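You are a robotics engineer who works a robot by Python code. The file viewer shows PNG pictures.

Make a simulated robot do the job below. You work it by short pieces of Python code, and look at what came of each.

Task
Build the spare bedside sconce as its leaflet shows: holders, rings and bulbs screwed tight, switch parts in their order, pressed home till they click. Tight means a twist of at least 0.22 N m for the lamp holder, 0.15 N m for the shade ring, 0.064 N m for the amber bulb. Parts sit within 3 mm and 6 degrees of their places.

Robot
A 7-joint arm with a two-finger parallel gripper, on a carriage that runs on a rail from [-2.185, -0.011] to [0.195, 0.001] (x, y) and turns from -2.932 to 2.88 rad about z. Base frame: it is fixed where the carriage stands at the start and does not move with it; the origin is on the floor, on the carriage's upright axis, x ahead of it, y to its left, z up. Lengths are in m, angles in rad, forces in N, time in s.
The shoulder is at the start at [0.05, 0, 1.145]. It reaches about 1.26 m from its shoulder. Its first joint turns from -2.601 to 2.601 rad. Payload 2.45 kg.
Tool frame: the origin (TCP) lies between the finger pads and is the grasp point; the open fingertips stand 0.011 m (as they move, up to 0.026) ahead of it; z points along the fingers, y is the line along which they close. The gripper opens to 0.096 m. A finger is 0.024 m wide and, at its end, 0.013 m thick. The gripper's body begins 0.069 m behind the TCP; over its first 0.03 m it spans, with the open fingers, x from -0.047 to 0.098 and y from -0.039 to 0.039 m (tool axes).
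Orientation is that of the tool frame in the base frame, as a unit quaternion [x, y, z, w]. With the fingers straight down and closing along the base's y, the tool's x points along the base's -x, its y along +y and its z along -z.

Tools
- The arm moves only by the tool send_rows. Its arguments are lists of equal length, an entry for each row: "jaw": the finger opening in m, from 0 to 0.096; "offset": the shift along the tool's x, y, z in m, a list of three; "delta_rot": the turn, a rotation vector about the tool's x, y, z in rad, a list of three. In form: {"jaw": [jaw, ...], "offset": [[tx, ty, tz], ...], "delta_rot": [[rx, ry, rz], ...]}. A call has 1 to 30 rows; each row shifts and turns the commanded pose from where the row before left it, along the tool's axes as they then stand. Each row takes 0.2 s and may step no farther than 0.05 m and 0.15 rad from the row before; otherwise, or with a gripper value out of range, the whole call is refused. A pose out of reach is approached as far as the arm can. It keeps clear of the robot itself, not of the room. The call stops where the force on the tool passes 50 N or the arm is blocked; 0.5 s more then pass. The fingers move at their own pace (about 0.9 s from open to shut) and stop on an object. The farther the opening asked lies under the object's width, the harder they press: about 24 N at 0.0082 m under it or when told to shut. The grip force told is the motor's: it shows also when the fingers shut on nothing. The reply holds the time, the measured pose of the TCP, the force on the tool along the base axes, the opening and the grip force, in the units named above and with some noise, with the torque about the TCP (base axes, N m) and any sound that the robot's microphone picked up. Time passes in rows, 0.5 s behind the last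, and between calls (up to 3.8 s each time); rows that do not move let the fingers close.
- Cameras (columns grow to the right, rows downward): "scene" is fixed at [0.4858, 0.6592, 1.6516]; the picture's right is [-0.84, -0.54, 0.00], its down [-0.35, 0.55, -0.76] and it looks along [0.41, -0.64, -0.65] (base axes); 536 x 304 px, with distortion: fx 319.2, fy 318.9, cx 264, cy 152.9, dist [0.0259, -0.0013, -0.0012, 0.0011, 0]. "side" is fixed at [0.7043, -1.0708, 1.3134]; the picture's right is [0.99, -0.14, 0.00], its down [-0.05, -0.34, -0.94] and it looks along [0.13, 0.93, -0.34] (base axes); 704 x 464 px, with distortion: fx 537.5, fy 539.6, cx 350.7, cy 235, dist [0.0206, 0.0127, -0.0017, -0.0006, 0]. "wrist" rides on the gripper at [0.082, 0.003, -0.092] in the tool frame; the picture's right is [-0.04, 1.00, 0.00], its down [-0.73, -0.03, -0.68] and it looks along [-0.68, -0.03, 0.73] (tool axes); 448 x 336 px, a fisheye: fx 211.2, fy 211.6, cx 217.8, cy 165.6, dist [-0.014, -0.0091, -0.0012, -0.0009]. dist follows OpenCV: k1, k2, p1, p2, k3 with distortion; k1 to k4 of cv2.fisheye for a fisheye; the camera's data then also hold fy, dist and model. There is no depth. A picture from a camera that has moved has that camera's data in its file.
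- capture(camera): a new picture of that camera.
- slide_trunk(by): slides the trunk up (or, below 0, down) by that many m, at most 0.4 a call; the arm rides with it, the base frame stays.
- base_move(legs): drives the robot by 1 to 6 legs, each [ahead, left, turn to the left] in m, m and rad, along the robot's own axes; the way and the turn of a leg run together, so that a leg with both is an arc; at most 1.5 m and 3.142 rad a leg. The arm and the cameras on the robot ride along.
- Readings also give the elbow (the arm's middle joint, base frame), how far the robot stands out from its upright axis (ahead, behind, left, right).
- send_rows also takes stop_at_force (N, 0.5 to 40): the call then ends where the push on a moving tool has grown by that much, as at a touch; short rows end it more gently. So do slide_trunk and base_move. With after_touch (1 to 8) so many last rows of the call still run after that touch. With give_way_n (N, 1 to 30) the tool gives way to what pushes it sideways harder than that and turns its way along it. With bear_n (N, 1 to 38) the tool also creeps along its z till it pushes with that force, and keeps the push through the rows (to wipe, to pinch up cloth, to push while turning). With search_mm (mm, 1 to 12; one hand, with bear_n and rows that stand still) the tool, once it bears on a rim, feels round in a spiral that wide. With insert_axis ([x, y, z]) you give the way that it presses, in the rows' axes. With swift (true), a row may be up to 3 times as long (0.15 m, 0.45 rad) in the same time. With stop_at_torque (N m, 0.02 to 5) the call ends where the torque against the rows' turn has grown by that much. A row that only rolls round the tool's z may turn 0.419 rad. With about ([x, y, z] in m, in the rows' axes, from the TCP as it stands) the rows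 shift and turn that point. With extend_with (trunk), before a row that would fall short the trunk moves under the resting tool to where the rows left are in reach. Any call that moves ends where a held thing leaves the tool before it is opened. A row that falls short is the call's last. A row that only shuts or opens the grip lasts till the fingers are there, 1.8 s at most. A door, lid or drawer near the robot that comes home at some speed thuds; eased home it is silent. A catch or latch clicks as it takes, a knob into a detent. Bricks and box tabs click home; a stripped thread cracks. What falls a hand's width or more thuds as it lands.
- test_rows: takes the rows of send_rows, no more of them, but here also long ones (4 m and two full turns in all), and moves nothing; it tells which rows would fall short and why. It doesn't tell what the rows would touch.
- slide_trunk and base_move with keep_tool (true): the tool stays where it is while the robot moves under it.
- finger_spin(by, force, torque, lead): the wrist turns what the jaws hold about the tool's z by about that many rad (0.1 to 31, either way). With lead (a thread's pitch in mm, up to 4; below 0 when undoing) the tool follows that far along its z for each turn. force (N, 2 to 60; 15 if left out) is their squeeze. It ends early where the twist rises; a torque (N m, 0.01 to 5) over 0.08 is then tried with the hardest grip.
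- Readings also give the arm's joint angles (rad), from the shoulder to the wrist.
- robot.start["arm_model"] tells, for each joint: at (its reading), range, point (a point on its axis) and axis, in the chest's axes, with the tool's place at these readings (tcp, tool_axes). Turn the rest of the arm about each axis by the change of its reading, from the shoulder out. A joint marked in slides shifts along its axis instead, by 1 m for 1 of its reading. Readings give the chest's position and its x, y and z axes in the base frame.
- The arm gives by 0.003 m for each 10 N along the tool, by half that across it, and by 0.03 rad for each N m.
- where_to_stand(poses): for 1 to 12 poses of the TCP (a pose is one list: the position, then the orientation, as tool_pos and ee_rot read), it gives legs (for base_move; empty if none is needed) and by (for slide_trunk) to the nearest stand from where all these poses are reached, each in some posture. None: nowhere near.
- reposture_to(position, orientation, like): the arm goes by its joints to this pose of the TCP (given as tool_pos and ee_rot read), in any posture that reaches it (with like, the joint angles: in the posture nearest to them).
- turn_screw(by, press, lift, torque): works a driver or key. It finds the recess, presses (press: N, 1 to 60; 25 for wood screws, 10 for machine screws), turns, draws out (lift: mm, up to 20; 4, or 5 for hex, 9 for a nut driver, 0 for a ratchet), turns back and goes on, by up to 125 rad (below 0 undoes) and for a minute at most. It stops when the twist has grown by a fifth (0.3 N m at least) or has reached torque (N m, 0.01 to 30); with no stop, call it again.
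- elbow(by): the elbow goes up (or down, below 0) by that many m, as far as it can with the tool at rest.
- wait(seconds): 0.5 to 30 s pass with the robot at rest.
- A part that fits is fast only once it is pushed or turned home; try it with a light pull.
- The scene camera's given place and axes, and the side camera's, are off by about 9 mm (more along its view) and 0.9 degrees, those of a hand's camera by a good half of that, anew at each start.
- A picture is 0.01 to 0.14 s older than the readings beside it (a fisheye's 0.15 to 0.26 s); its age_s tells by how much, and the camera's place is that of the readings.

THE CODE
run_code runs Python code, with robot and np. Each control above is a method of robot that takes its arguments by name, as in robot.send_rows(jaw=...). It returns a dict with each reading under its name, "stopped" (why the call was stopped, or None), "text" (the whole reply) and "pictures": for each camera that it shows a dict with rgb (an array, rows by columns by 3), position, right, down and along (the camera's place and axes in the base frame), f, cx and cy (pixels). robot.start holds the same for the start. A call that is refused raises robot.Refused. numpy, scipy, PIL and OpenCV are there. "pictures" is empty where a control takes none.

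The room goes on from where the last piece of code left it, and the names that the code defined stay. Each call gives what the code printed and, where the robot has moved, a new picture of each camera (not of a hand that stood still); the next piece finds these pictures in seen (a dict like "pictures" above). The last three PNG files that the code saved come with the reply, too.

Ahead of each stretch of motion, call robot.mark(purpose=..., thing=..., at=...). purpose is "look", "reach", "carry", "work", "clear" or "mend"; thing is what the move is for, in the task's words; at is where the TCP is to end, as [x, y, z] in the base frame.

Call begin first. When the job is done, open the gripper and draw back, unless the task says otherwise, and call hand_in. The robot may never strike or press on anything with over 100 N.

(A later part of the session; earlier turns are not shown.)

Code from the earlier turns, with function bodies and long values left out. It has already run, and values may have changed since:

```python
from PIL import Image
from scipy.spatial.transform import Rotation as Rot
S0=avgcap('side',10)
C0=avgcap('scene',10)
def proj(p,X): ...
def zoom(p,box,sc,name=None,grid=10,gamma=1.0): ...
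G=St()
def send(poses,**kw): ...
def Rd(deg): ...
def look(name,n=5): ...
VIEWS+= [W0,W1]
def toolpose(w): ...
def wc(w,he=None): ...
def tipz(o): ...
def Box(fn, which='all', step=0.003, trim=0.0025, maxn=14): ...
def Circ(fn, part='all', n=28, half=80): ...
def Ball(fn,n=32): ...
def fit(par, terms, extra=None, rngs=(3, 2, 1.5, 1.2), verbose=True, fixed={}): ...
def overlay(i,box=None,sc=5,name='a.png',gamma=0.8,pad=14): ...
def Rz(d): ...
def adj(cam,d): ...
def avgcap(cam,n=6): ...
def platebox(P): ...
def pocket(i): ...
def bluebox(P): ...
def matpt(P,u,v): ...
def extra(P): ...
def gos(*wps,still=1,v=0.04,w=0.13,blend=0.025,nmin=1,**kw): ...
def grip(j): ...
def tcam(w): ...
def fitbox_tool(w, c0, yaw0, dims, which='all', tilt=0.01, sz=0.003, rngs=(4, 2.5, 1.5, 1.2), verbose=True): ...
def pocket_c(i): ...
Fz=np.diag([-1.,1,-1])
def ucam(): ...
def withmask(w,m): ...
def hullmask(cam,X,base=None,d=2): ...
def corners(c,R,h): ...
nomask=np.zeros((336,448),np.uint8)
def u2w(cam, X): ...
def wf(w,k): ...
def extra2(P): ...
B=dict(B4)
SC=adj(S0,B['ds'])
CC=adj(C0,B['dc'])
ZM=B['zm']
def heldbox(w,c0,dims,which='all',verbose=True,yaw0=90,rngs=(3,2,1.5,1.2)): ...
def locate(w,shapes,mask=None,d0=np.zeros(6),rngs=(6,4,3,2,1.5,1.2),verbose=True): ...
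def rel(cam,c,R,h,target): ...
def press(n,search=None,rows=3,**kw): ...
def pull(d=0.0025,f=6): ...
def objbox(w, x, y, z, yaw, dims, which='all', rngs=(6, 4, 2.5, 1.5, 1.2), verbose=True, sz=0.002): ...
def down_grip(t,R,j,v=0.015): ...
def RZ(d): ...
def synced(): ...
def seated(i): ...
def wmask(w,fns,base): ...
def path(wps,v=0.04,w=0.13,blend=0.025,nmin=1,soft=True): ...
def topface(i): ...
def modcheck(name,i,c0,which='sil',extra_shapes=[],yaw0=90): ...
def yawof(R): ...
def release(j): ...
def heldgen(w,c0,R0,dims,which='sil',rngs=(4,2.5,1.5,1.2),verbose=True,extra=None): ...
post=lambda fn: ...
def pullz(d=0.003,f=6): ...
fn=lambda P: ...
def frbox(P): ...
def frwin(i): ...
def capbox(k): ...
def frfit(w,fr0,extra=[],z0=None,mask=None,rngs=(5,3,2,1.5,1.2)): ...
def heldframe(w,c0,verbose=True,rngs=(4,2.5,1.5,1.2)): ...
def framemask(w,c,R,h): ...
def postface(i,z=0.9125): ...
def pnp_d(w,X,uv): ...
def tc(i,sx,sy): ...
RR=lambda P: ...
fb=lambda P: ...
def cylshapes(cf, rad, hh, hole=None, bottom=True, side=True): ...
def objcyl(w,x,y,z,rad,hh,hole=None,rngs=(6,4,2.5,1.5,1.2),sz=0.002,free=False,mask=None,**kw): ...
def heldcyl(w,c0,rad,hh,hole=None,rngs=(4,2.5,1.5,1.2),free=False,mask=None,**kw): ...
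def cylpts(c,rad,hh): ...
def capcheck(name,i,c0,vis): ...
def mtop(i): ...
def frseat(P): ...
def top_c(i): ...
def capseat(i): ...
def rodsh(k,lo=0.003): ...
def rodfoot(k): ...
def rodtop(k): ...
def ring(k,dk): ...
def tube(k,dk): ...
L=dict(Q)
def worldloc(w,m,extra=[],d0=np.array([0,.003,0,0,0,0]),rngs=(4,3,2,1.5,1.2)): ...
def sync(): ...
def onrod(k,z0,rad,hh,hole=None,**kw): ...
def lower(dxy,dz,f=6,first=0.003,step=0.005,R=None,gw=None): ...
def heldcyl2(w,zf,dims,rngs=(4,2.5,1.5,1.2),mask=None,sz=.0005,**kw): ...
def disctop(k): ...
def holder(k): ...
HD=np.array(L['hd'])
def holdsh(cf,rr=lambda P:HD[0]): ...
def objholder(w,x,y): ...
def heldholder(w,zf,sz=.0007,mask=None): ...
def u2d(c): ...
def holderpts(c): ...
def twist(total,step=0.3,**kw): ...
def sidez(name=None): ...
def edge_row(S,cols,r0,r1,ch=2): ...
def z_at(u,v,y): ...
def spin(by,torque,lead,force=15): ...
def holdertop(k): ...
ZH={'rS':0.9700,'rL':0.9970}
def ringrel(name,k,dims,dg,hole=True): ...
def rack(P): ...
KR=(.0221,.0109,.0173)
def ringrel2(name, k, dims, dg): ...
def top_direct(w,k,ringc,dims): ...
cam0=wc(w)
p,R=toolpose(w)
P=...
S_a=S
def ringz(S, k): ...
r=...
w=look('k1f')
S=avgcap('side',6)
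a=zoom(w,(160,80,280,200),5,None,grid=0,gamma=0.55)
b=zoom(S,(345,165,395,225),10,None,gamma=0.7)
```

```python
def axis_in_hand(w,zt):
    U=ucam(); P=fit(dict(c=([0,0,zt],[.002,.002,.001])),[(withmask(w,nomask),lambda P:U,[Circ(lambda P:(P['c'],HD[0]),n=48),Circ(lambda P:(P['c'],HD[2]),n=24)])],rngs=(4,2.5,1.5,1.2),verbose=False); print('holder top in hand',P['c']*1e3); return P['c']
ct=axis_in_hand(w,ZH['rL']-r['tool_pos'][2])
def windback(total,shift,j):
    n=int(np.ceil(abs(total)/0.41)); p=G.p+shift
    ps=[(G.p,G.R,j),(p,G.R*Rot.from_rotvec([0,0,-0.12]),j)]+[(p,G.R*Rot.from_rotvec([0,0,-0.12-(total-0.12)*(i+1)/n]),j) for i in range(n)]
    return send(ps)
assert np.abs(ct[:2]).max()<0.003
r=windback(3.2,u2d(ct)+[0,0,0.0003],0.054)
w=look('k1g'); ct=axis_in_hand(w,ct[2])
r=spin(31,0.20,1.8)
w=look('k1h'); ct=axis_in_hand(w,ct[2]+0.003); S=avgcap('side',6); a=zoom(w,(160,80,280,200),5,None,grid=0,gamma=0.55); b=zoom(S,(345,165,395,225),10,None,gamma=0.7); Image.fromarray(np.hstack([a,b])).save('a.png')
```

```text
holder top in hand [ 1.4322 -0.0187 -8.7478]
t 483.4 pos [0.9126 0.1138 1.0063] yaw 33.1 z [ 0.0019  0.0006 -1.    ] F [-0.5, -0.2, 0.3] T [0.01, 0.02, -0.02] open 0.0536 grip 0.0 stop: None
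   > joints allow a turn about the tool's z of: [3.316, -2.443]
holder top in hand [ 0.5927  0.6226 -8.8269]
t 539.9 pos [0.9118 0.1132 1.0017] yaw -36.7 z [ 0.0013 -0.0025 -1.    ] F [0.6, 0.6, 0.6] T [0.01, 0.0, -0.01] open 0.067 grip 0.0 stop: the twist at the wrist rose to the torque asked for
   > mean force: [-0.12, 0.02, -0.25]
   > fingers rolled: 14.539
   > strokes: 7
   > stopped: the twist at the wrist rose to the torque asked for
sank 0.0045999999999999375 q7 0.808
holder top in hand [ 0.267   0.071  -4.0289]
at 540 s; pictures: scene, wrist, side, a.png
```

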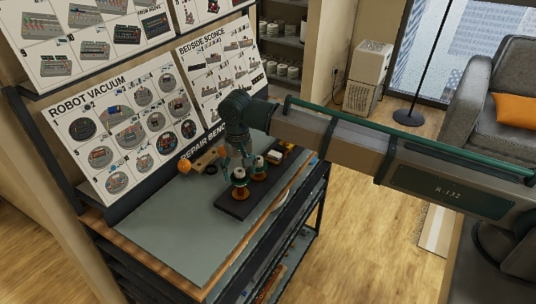

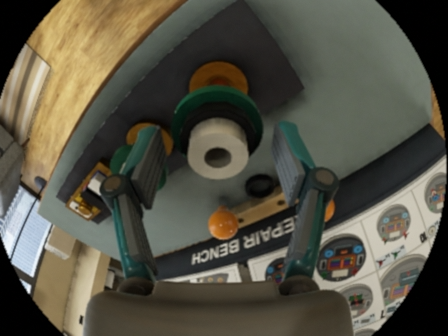

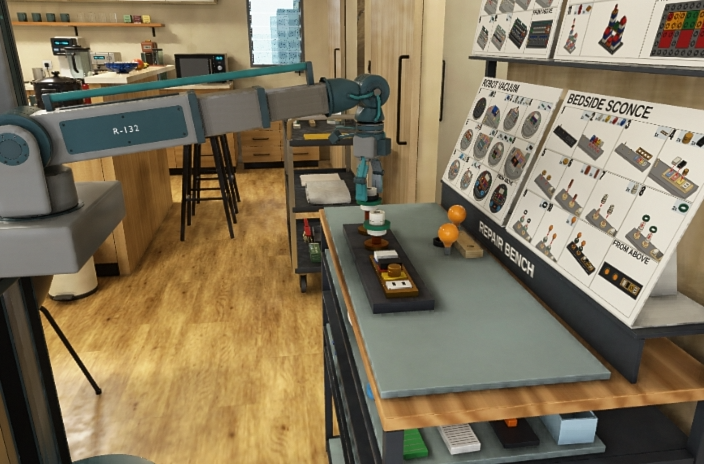

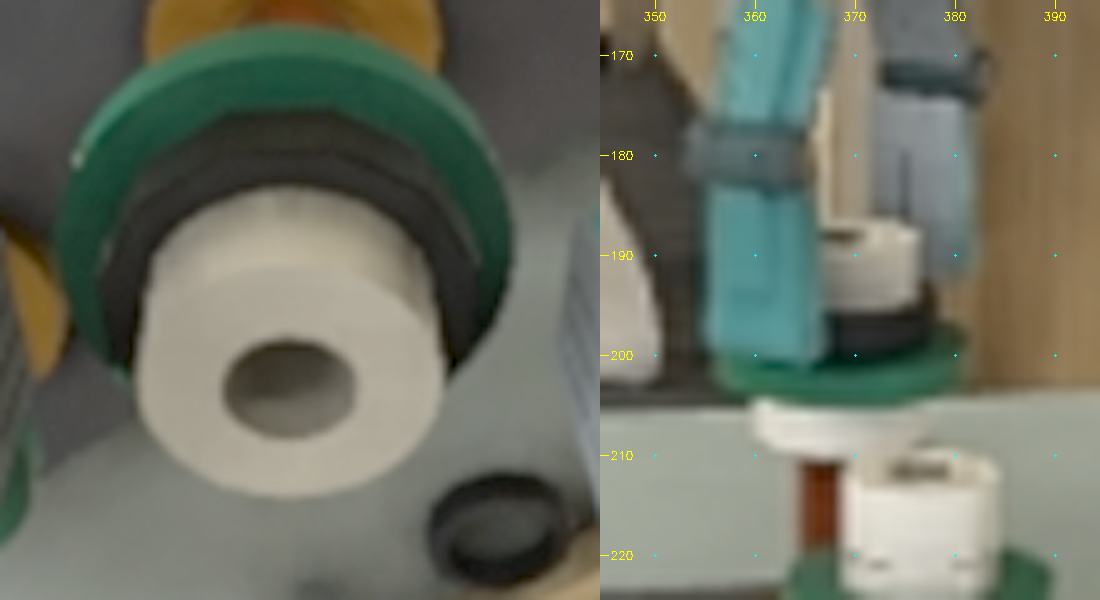

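```python
V={v['name']:v for v in VIEWS}
def rack(P): return (np.array([P['rk'][0],P['rk'][1],ZM+P['rkd'][2]/2]),Rz(P['rk'][2]),P['rkd']/2)
k2s=[Circ(lambda P:([P['k2'][0],P['k2'][1],ZM+KR[1]],KR[0]),'far',n=30),Circ(lambda P:([P['k2'][0],P['k2'][1],ZM],KR[0]),'near',n=30)]
sh=[Box(rack,'sil',step=.006)]+k2s+[Ball(lambda P:(P['b1'],P['br'])),Ball(lambda P:(P['b2'],P['br']))]
vs=[V[n] for n in ('k1c','h2c','h1d','d1b','cw2')]
Q=fit(dict(rk=([1.125,.036,0.3],[.002,.002,1]),rkd=([.039,.124,.016],.002),k2=(L['k2'],.001),b1=(L['b1'],.001),b2=(L['b2'],.001),br=(.0225,.0005),**{'e%d'%i:(np.zeros(6),[.0007]*3+[.004]*3) for i in range(5)}),[(S0,lambda P:SC,sh),(C0,lambda P:CC,sh)]+[(v,lambda P,v=v,i=i:adj(v['cam'],P['e%d'%i]),sh) for i,v in enumerate(vs)],rngs=(3,2,1.5,1.2),verbose=False)
for k in ('rk','rkd','k2','b1','b2','br'): print(k,Q[k]); L[k]=Q[k]
overlay(4,(20,60,130,230),5,'a.png',gamma=.6)
xr=Q['rk'][0]-Q['rkd'][0]/2
for yaw in (0,10,15,20,25,30,35,40):
  for o in (0.050,):
    u=np.array([np.sin(np.radians(yaw)),-np.cos(np.radians(yaw))]); v=np.array([-u[1],u[0]])
    fin=np.array([Q['k2']+u*(o/2+a)+v*b for a in (0,.013) for b in (-.012,.012)]); kn=np.array([Q['k2']+u*(o/2+a)+v*b for a in np.linspace(.004,.020,5) for b in np.linspace(-.015,.015,13)])
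    print(yaw,'rack gap %.1f'%((xr-fin[:,0].max())*1e3),'bulb gap %.1f'%((np.linalg.norm(kn-Q['b1'][:2],axis=1).min()-Q['br'])*1e3))
```

```text
rk [ 1.1231  0.0371 -0.0849]
rkd [0.0397 0.13   0.0183]
k2 [1.0793 0.0644]
b1 [1.0698 0.0003 0.9198]
b2 [1.1336 0.1322 0.9202]
br 0.022746716483367395
0 rack gap 12.0 bulb gap -3.6
10 rack gap 5.6 bulb gap -5.4
15 rack gap 2.6 bulb gap -4.7
20 rack gap -0.3 bulb gap -2.9
25 rack gap -2.9 bulb gap -0.1
30 rack gap -5.4 bulb gap 3.2
35 rack gap -7.6 bulb gap 6.9
40 rack gap -9.6 bulb gap 10.8
at 540 s; pictures: a.png
```

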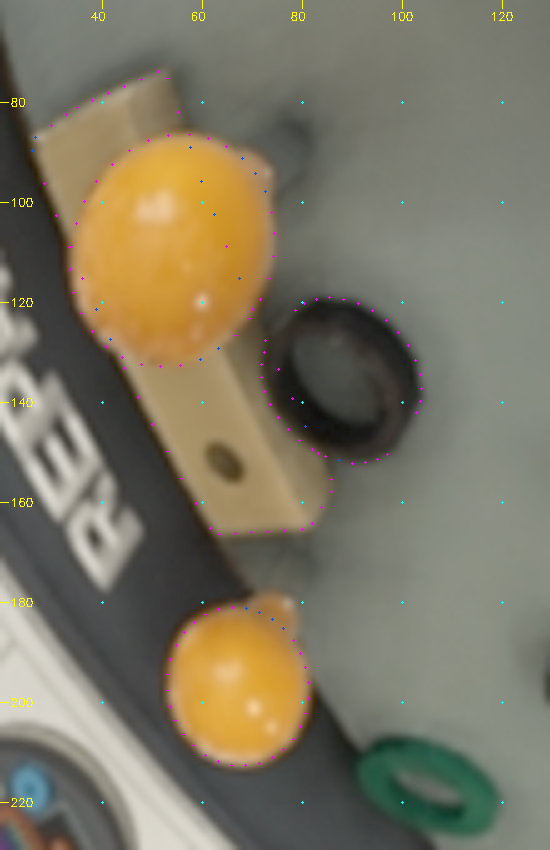

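```python
x,y=L['k2']
robot.mark(purpose='clear',thing='shade ring',at=list(G.p+[0,0,0.04]))
G.jaw=0.066
robot.mark(purpose='reach',thing='second shade ring',at=[x-0.0215,y,0.901])
r=gos((G.p+[0,0,0.04],Rd(-33)),([x-0.03,y,1.01],Rd(88),0.030),([x-0.0205,y-0.0045,0.927],Rd(90)),still=1,blend=0.025,w=0.145)
w=look('k2a'); KR=(.0224,.0109,.0175); d=objcyl(w,x,y-.0045,ZM,*KR,side=False,sz=.001); overlay(0,sc=5,gamma=0.5)
```

```text
t 544.9 pos [1.0584 0.06   0.9272] yaw 89.8 z [-0.0028  0.0028 -1.    ] F [-0.3, -0.6, -0.2] T [0.04, -0.01, 0.02] open 0.0296 grip 0.2 stop: None
   > joints allow a turn about the tool's z of: [4.363, -1.396]
foot - tcp [ 20.2  -0.6 -57.5] r,h,ri [22.4 10.9 17.5] foot [1.0793 0.0603 0.8691]
at 545 s; pictures: scene, wrist, side, a.png
```

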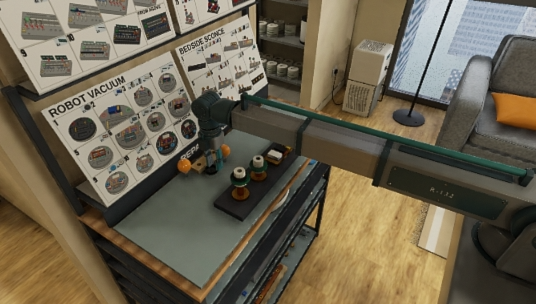

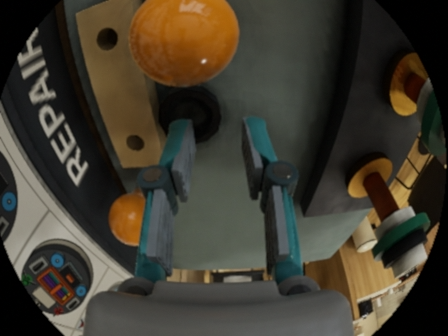

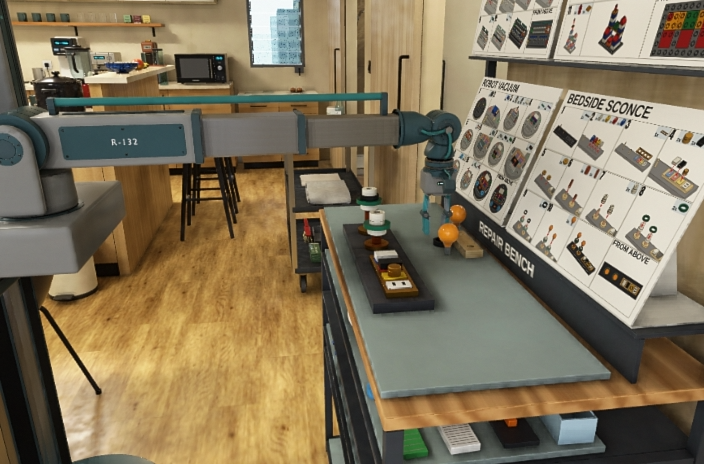

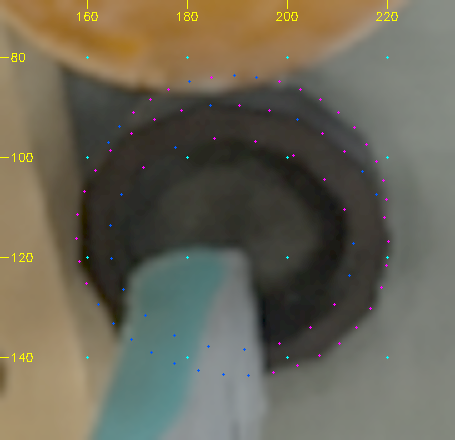

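```python
import inspect
w=look('k2chk')
Image.fromarray(w['rgb']).resize((896,672),Image.BICUBIC).save('a.png')
s=avgcap('side',4); Image.fromarray(s['rgb']).resize((1408,928),Image.BICUBIC).save('b.png')
s2=avgcap('scene',4); Image.fromarray(s2['rgb']).resize((1072,608),Image.BICUBIC).save('c.png')
```

```text
at 545 s; pictures: a.png, b.png, c.png
```

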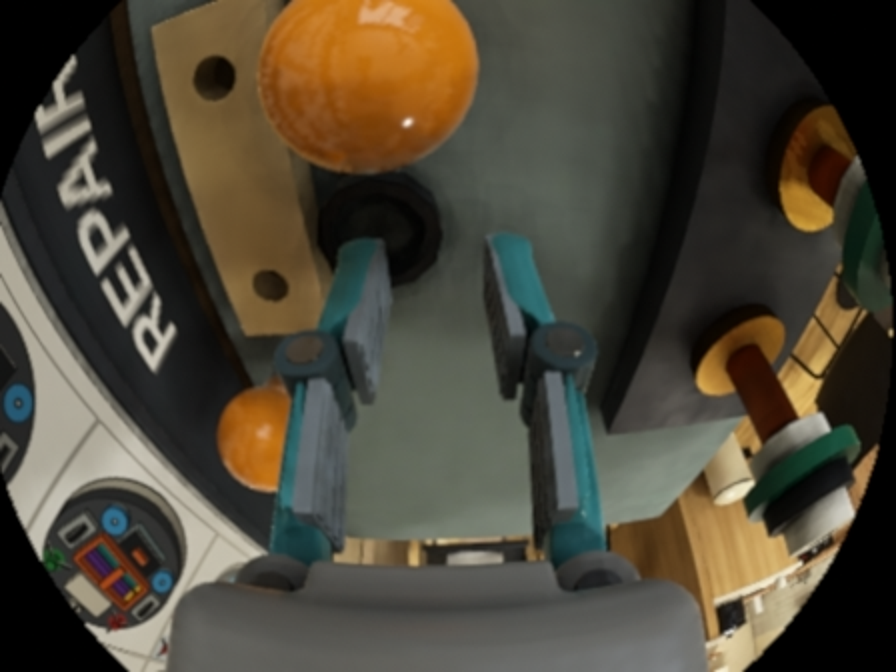

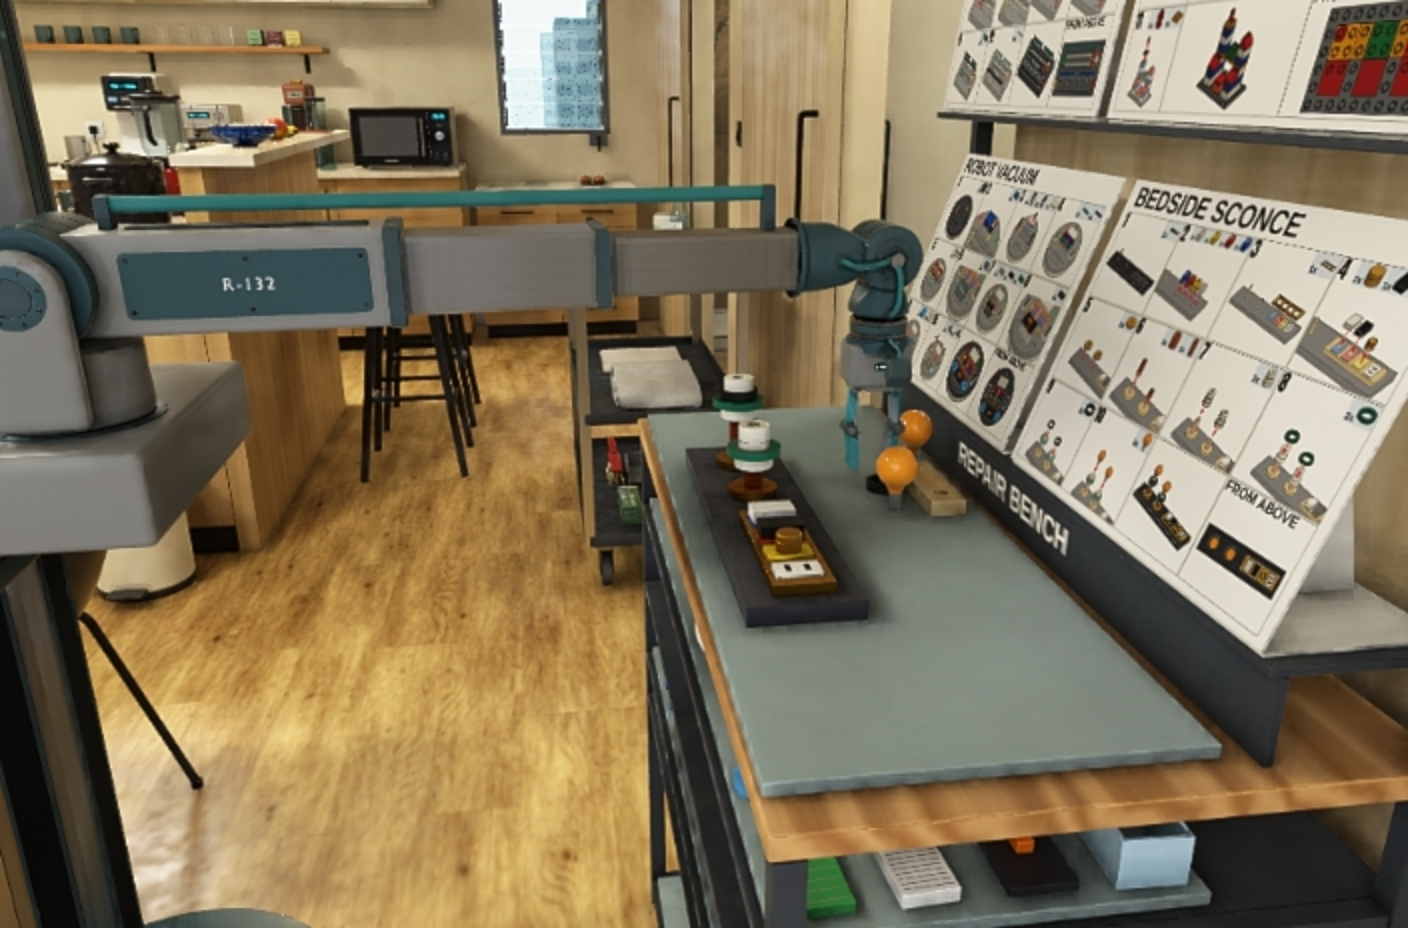

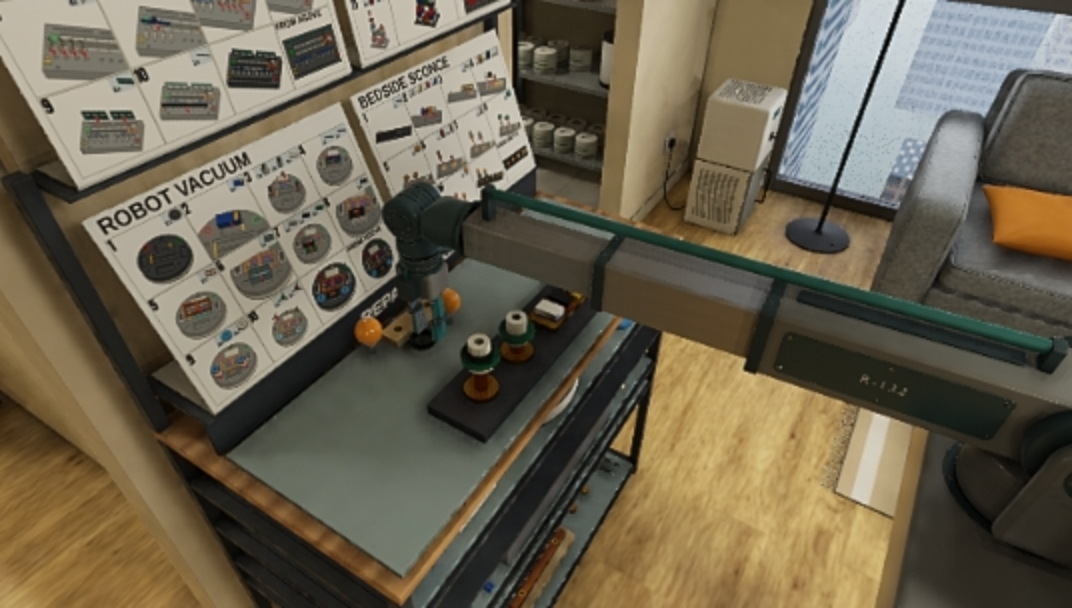

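```python
p0=G.p.copy()
robot.mark(purpose='reach',thing='second shade ring',at=list(map(float,p0+[-.001,-.0006,-.0255])))
r=lower([-.001,-.0006],0.0255,f=3,first=0.003,step=0.008)
print(r['stopped'])
if not r['stopped']:
    robot.mark(purpose='work',thing='second shade ring (draw it clear of the rack)',at=list(map(float,G.p+[-.034,0,0])))
    r=gos((G.p+[-.034,0,0],G.R,G.jaw),v=0.008,still=0)
    print(r['stopped'])
    p1=G.p.copy()
    # ring centre should now be at pad + sqrt(17.5^2-12^2)
    cx=p1[0]+0.015+0.0127
    robot.mark(purpose='reach',thing='second shade ring',at=[float(cx),float(p1[1]),0.901])
    r=gos((p1+[0.004,0,0.004],G.R,0.030),(p1+[0.006,0,0.020],G.R,0.030),([cx,p1[1],p1[2]+0.024],G.R,0.058),v=0.015,blend=0.008,still=2)
    w=look('k2b'); d=objcyl(w,cx,0.0644,ZM,KR[0],KR[1],KR[2],side=False); overlay(0,None,5,'a.png',gamma=.5)
```

```text
t 546.6 pos [1.0585 0.0583 0.9022] yaw 89.8 z [-0.0028  0.0028 -1.    ] F [0.2, -0.1, 0.9] T [0.0, 0.0, -0.01] open 0.0296 grip 0.1 stop: None
   > joints allow a turn about the tool's z of: [4.363, -1.396]
sank 0.025000000000000022
None
t 548.6 pos [1.0245 0.0599 0.8994] yaw 89.8 z [-0.0028  0.0028 -1.    ] F [0.2, 0.3, -0.4] T [0.01, -0.03, -0.01] open 0.0296 grip 0.5 stop: None
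   > joints allow a turn about the tool's z of: [4.363, -1.396]
None
t 550.7 pos [1.0517 0.0585 0.9244] yaw 89.8 z [-0.0028  0.0028 -1.    ] F [-0.4, 0.0, -0.2] T [0.03, -0.02, 0.02] open 0.0572 grip 0.1 stop: None
   > mean force: [0.2, -0.15, -0.37]
   > joints allow a turn about the tool's z of: [4.363, -1.396]
foot - tcp [  0.4   1.6 -54.3] r,h,ri [22.4 10.9 17.5] foot [1.0519 0.0608 0.8701]
at 551 s; pictures: scene, wrist, side, a.png
```

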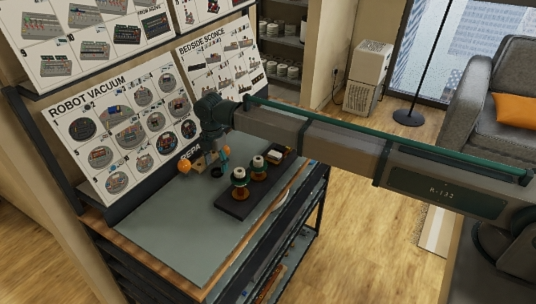

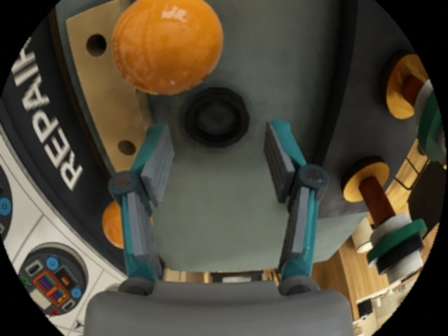

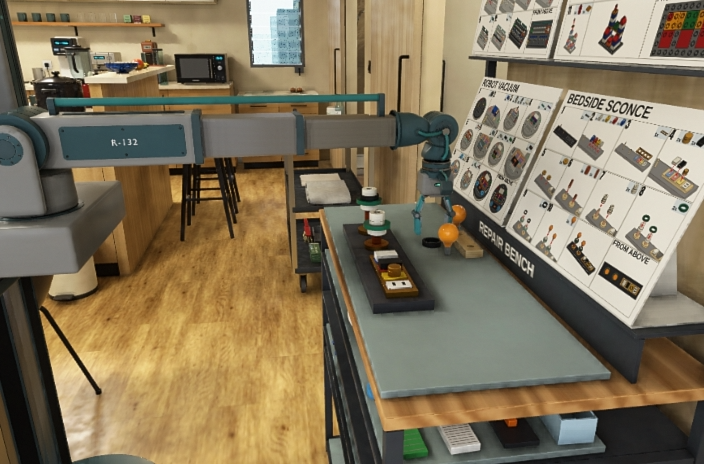

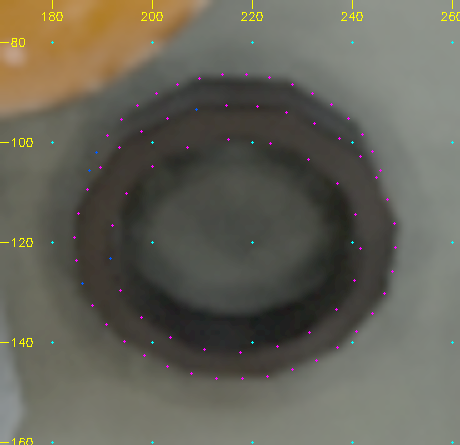

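```python
t=G.p+[d[0],d[1],d[2]+0.0298]
robot.mark(purpose='reach',thing='second shade ring',at=list(map(float,t)))
r=down_grip(t,G.R,0.032)
print(r['opening'],r['tool_pos'])
if 0.041<r['opening']<0.048:
    dg=np.array([0,0,-0.029]); k='rS'
    t=np.array([B[k][0]+0.001,B[k][1]-0.0042,ZH[k]+0.005])-dg
    robot.mark(purpose='carry',thing='second shade ring',at=list(map(float,t)))
    r=gos((G.p+[-0.004,0,0.06],G.R,0.032),([1.0,0.04,1.022],Rd(90),0.032),(t+[0,0,0.016],Rd(90),0.032),(t,Rd(90),0.032),still=2)
    w,e=ringrel2('k2c',k,KR,dg)
```

```text
t 552.6 pos [1.0539 0.0609 0.9003] yaw 89.8 z [-0.0028  0.0028 -1.    ] F [0.2, -0.9, 0.0] T [0.03, -0.01, -0.02] open 0.0454 grip 23.6 stop: None
   > joints allow a turn about the tool's z of: [4.363, -1.396]
0.0454 [1.0539, 0.0609, 0.9003]
t 555.3 pos [0.9124 0.0136 1.0047] yaw 89.8 z [-0.0028  0.0028 -1.    ] F [-0.4, -0.1, -0.7] T [0.01, 0.0, 0.0] open 0.0454 grip 24.2 stop: None
   > mean force: [-0.08, 0.26, -0.2]
   > joints allow a turn about the tool's z of: [4.538, -1.396]
d [-0.0011  0.0044  0.0014 -0.0066 -0.0058  0.0011] +- [0.0005 0.0002 0.0004 0.0015 0.0025 0.0016]
med|e| [(0.26, 136)]
in hand [ -0.249   -0.8049 -29.1259] foot-holder top [-0.4946  0.0905  4.8063]
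at 555 s; pictures: scene, wrist, side, a.png, b.png
```

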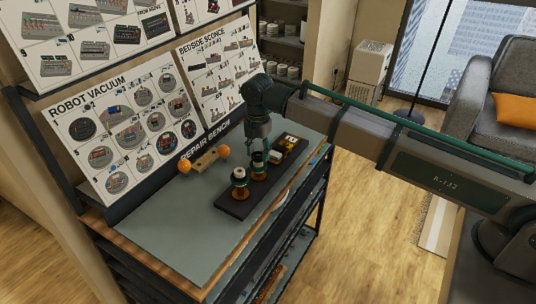

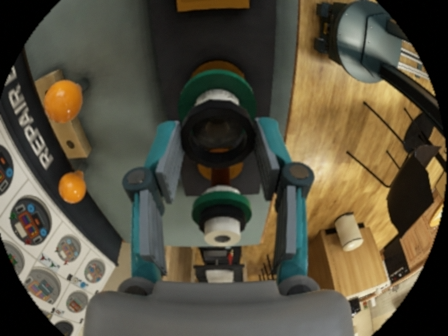

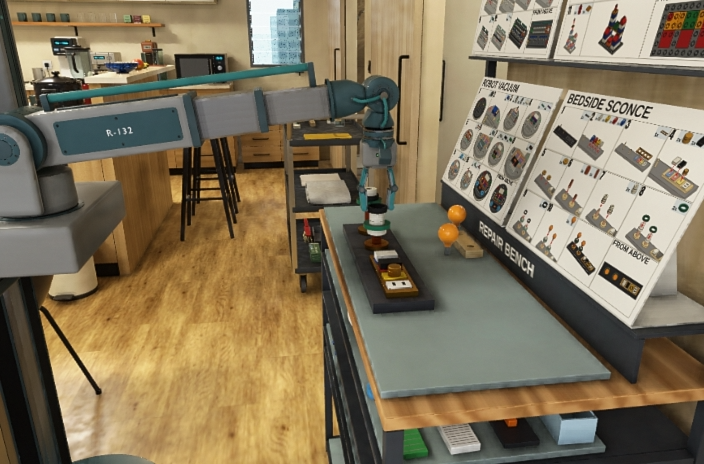

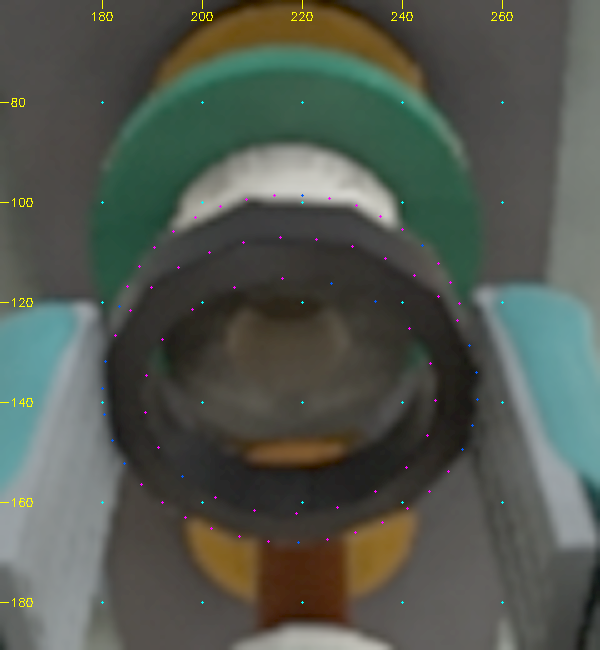

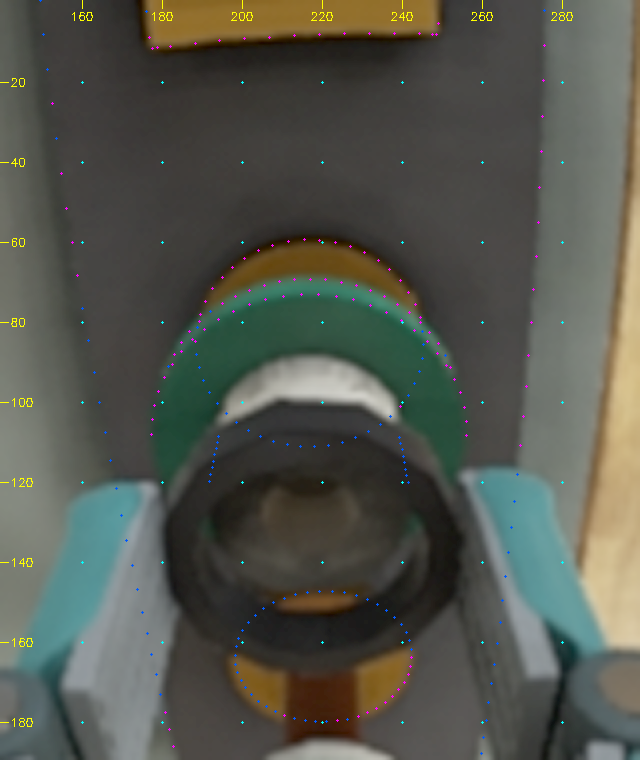

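```python
robot.mark(purpose='carry',thing='second shade ring',at=list(map(float,G.p+[0,0,-0.024])))
r=lower([0.0001,0.0],0.028,f=3,first=0.002,step=0.003)
w=look('k2d'); zoom(w,(150,40,290,190),5,'a.png',grid=0,gamma=.6)
print(r['text'])
```

```text
t 557.7 pos [0.9116 0.0125 0.9836] yaw 89.8 z [-0.0028  0.0028 -1.    ] F [-0.1, 1.7, 1.3] T [0.04, -0.03, -0.01] open 0.0454 grip 24.3 stop: stopped in row 10: the force on the tool changed by as much as was asked; the commanded pose now lies on the row's line, as far along as the tool got
   > joints allow a turn about the tool's z of: [4.538, -1.396]
   > stopped in row 10: the force on the tool changed by as much as was asked; the commanded pose now lies on the row's line, as far along as the tool got
sank 0.021099999999999897
time: 557.7
tool_pos: [0.9116, 0.0125, 0.9836]
ee_rot: [-0.706, 0.708, 0.002, 0.0]
force: [-0.1, 1.7, 1.3]
ft_torque: [0.04, -0.03, -0.01]
opening: 0.0454
gripper_force: 24.3
joint angles: [-0.021, 1.653, 0.106, 0.106, 0.003, -1.656, -1.55]
elbow: [0.8139, 0.0115, 1.1911]
joints allow a turn about the tool's z of: [4.538, -1.396]
trunk travel left (down, up): [-0.65, 0.06]
robot x, y, heading: [0.1895, -0.0008, 0.003]
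stands out: [0.764, 2.586, 0.299, 0.219]
chest position: [0.1902, -0.0005, 1.1454]
chest axes: [[1.0, -0.0024, 0.0001], [0.0024, 1.0, 0.0], [-0.0001, 0.0, 1.0]]
stopped in row 10: the force on the tool changed by as much as was asked; the commanded pose now lies on the row's line, as far along as the tool got
at 558 s; pictures: scene, wrist, side, a.png
```

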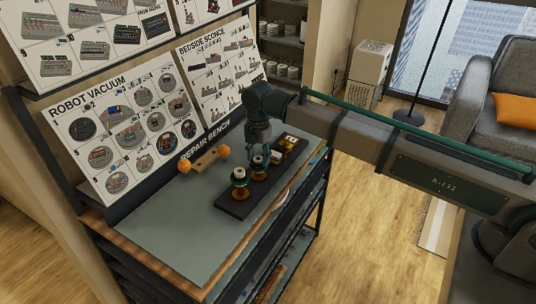

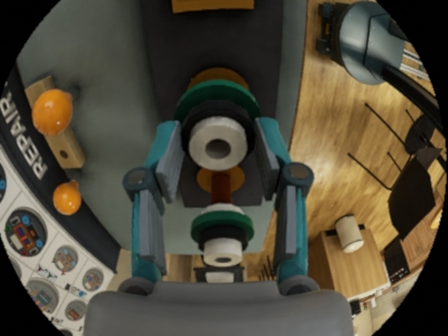

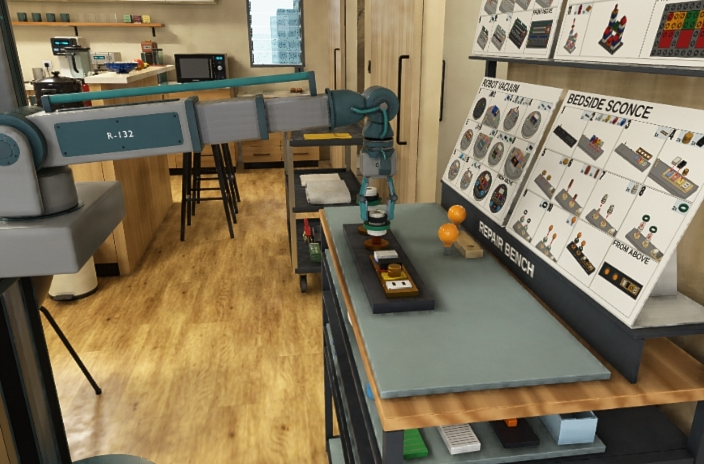

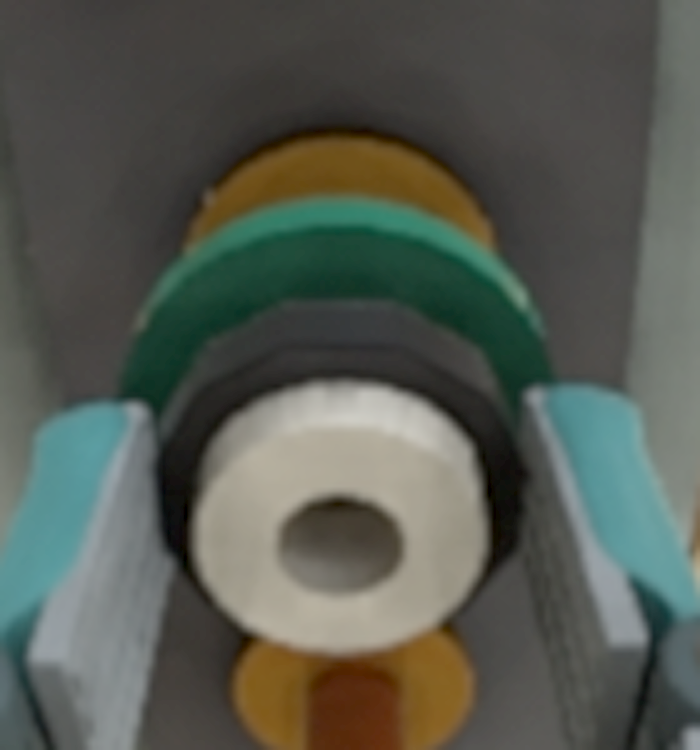

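```python
ct=axis_in_hand(w,ZH['rS']-r['tool_pos'][2]); overlay(0,None,6,'a.png',gamma=.7)
print(u2d(ct), Fz)
cf=heldcyl2(w,-0.029,KR,side=False); overlay(0,None,6,'b.png',gamma=.5)
for (p_,R_,r_) in G.log[-16:]:
    print(r_['time'],r_['tool_pos'],r_['force'],r_['opening'],(r_['stopped'] or '')[:60])
```

```text
holder top in hand [  0.3035   0.0064 -11.548 ]
[-0.      0.0003  0.    ] [[-1.  0.  0.]
 [ 0.  1.  0.]
 [ 0.  0. -1.]]
held foot [ -0.4   0.  -29. ] r,ri [22.5 17.5]
463.4 [0.9076, 0.1125, 0.9936] [0.6, 0.0, -0.1] 0.0587 stopped in row 9: the force on the tool changed by as much a
464.1 [0.9075, 0.1124, 0.9936] [-0.1, -0.3, -0.9] 0.0698 
468.3 [1.0359, 0.1817, 0.9262] [-0.7, 0.2, -0.3] 0.0555 
470.2 [1.036, 0.1802, 0.8987] [1.1, -0.3, 0.2] 0.0455 
473.0 [0.9134, 0.1113, 1.0301] [-0.5, 0.6, 0.4] 0.0455 
474.3 [0.9114, 0.111, 1.0264] [0.8, 0.6, -0.1] 0.0455 stopped in row 4: the force on the tool changed by as much a
476.9 [0.9126, 0.111, 1.0073] [0.4, 1.4, 0.4] 0.045 stopped in row 10: the force on the tool changed by as much 
480.6 [0.9137, 0.1137, 1.006] [-0.8, 2.4, 3.0] 0.045 
483.4 [0.9126, 0.1138, 1.0063] [-0.5, -0.2, 0.3] 0.0536 
544.9 [1.0584, 0.06, 0.9272] [-0.3, -0.6, -0.2] 0.0296 
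546.6 [1.0585, 0.0583, 0.9022] [0.2, -0.1, 0.9] 0.0296 
548.6 [1.0245, 0.0599, 0.8994] [0.2, 0.3, -0.4] 0.0296 
550.7 [1.0517, 0.0585, 0.9244] [-0.4, 0.0, -0.2] 0.0572 
552.6 [1.0539, 0.0609, 0.9003] [0.2, -0.9, 0.0] 0.0454 
555.3 [0.9124, 0.0136, 1.0047] [-0.4, -0.1, -0.7] 0.0454 
557.7 [0.9116, 0.0125, 0.9836] [-0.1, 1.7, 1.3] 0.0454 stopped in row 10: the force on the tool changed by as much
at 558 s; pictures: a.png, b.png
```

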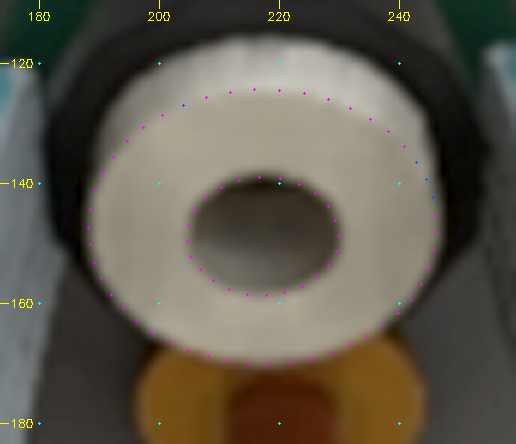

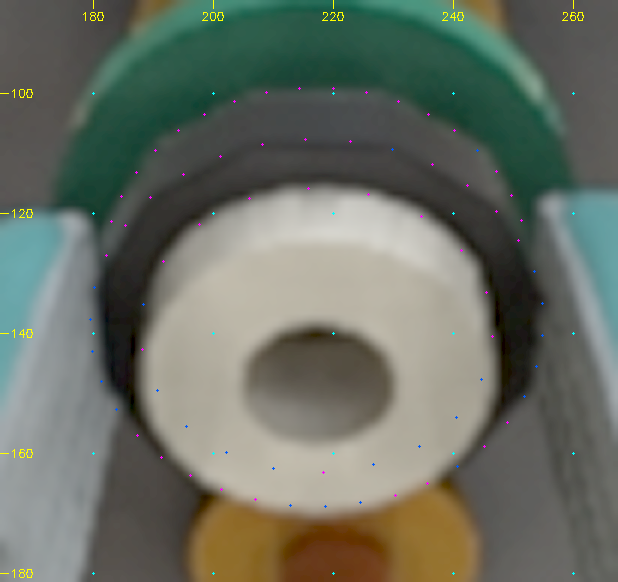

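```python
robot.mark(purpose='work',thing='second shade ring',at=list(map(float,G.p+[0,0,-0.006])))
r=twist(4.2,bear_n=3,stop_at_torque=0.10,about=[0.0002,0,0])
w=look('k2e'); ct=axis_in_hand(w,ZH['rS']-r['tool_pos'][2]+0.002); overlay(0,(150,60,290,190),5,'a.png',gamma=.7); print(u2d(ct))
```

```text
t 561.4 pos [0.9125 0.0124 0.9819] yaw -150.9 z [ 0.0034  0.0029 -1.    ] F [-2.1, 2.1, 2.3] T [-0.03, -0.03, 0.03] open 0.0454 grip 24.1 stop: None
   > joints allow a turn about the tool's z of: [0.349, -5.585]
sank 0.0017000000000000348 q7 2.653
holder top in hand [ -0.1684   0.0247 -10.1883]
[0.0002 0.0001 0.    ]
at 561 s; pictures: scene, wrist, side, a.png
```

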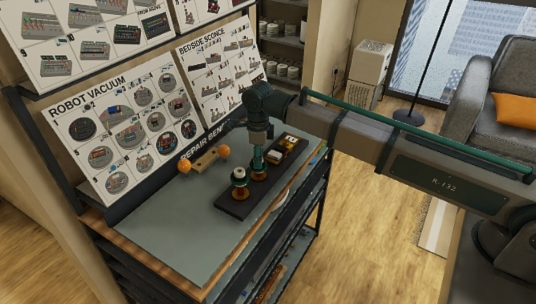

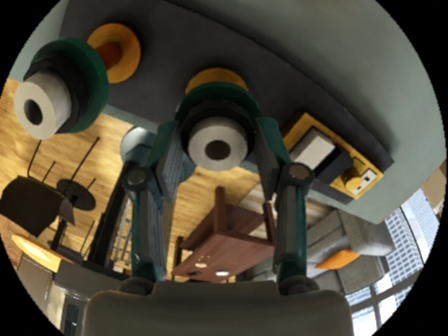

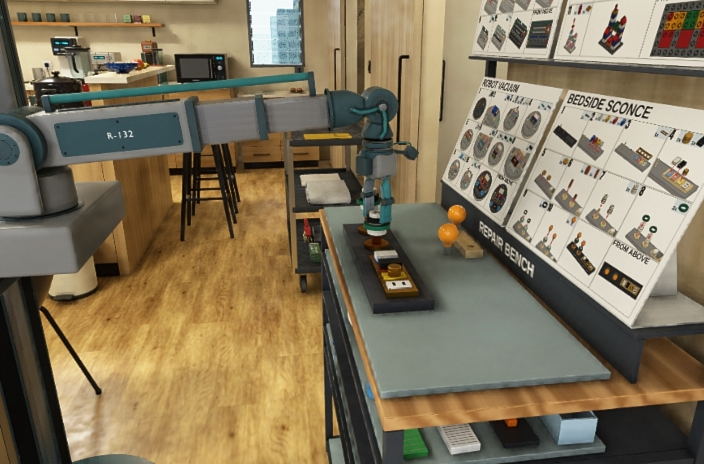

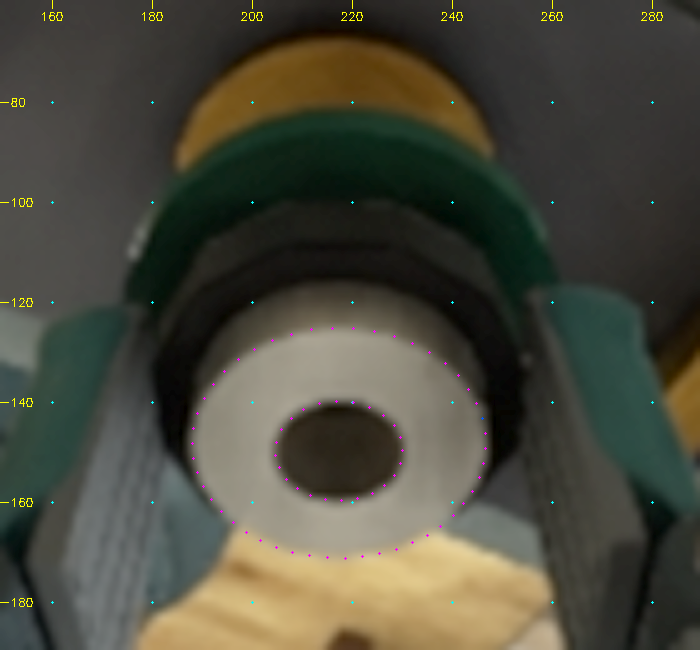

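```python
robot.mark(purpose='work',thing='second shade ring',at=list(map(float,G.p+[0,0,-0.0045])))
r=windback(3.2,np.array([-0.0002,0.0004,0.0003]),0.054)
r=spin(31,0.20,2.0)
print(r['text'])
w=look('k2f'); zoom(w,(150,40,290,190),5,'a.png',grid=0,gamma=.6)
```

```text
t 564.3 pos [0.9121 0.013  0.9802] yaw 32.4 z [-0.003   0.0033 -1.    ] F [-0.4, -0.4, 0.7] T [-0.03, -0.02, 0.03] open 0.0542 grip 0.0 stop: None
   > joints allow a turn about the tool's z of: [3.491, -2.443]
t 621.3 pos [0.9121 0.0128 0.9762] yaw -44.7 z [ 0.0146  0.0091 -0.9999] F [0.3, -0.7, -0.7] T [-0.01, 0.0, -0.01] open 0.0681 grip 0.0 stop: the twist at the wrist rose to the torque asked for
   > mean force: [0.11, 0.22, -0.23]
   > fingers rolled: 14.713
   > strokes: 7
   > stopped: the twist at the wrist rose to the torque asked for
sank 0.0040000000000000036 q7 0.794
time: 621.3
tool_pos: [0.9121, 0.0128, 0.9762]
ee_rot: [0.38, 0.925, 0.007, 0.005]
force: [0.3, -0.7, -0.7]
mean force: [0.11, 0.22, -0.23]
ft_torque: [-0.01, 0.0, -0.01]
opening: 0.0681
gripper_force: 0.0
joint angles: [-0.019, 1.642, 0.105, 0.105, 0.007, -1.628, 0.794]
elbow: [0.8099, 0.0089, 1.1863]
trunk travel left (down, up): [-0.65, 0.06]
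robot x, y, heading: [0.1895, -0.0008, 0.003]
stands out: [0.765, 2.586, 0.299, 0.218]
chest position: [0.1903, -0.0005, 1.1455]
chest axes: [[1.0, -0.0023, 0.0], [0.0023, 1.0, 0.0], [0.0, 0.0, 1.0]]
fingers rolled: 14.713
strokes: 7
stopped: the twist at the wrist rose to the torque asked for
at 621 s; pictures: scene, wrist, side, a.png
```

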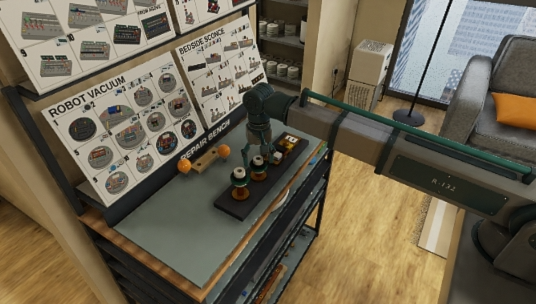

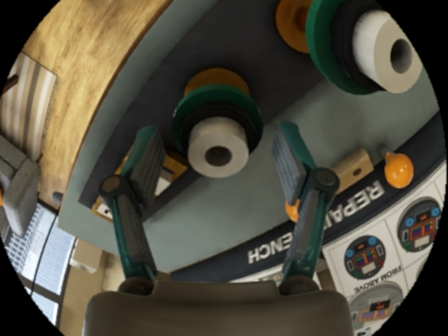

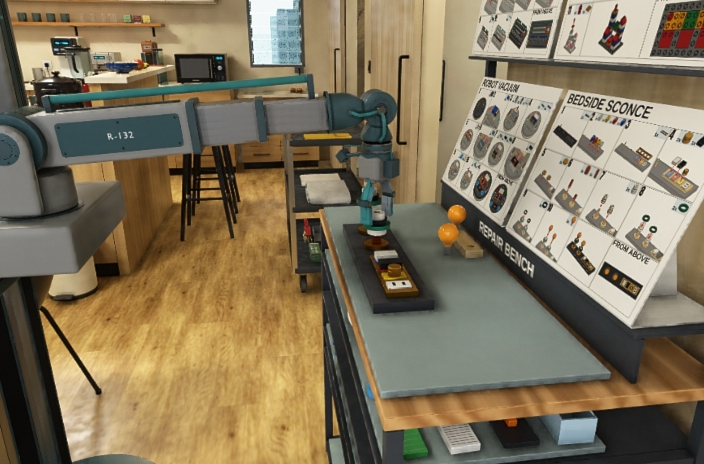

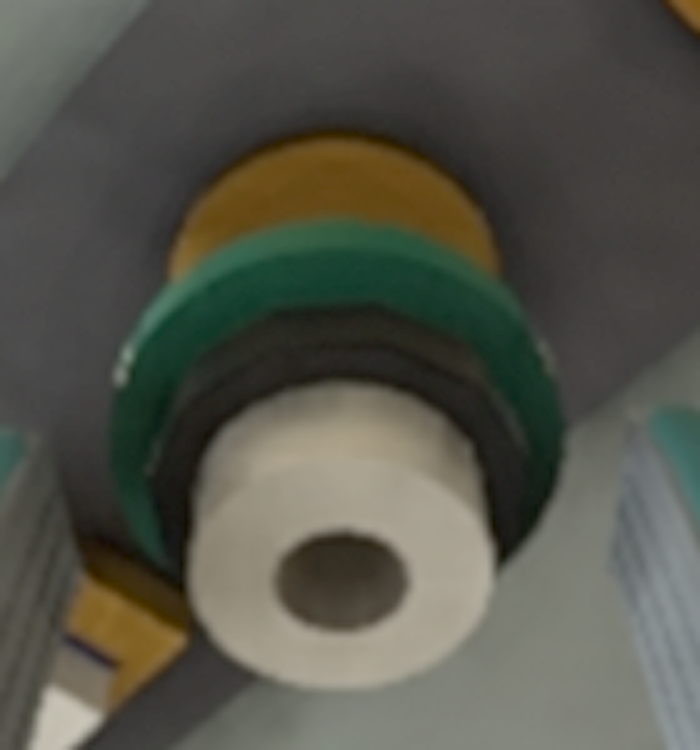

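```python
s=avgcap('side',8); zoom(s,(425,195,490,265),12,'a.png',grid=10,gamma=.8)
zoom(w,(365,135,425,200),12,'b.png',grid=10,gamma=.7)
zoom(s,(515,325,620,275+85),1,None) if False else None
zoom(s,(500,195,640,305),7,'c.png',grid=0,gamma=1)
print(L['b1'],L['b2'],L['br']); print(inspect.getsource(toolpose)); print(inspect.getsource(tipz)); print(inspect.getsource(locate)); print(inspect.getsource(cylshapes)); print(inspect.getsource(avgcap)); print(type(SC),type(CC))
```

```text
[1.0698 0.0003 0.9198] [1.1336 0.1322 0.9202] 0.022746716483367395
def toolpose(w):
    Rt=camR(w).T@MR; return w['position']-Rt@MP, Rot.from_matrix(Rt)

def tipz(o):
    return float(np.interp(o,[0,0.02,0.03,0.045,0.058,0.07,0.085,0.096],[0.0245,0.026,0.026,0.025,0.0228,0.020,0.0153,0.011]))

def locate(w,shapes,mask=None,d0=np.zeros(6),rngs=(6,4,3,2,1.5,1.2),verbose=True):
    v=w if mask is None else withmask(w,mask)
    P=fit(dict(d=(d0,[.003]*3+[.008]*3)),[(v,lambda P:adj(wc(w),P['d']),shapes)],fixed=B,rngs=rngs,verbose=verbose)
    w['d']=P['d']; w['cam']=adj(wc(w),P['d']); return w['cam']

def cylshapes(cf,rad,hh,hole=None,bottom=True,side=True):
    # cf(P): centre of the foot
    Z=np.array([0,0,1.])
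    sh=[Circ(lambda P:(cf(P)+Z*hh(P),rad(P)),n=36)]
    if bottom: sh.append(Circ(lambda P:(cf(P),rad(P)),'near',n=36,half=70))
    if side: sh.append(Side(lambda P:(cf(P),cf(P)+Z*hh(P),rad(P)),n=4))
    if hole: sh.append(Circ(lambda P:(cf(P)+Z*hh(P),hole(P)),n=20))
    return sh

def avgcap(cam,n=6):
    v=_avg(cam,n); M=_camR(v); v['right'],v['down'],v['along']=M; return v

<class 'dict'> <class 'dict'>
at 621 s; pictures: a.png, b.png, c.png
```

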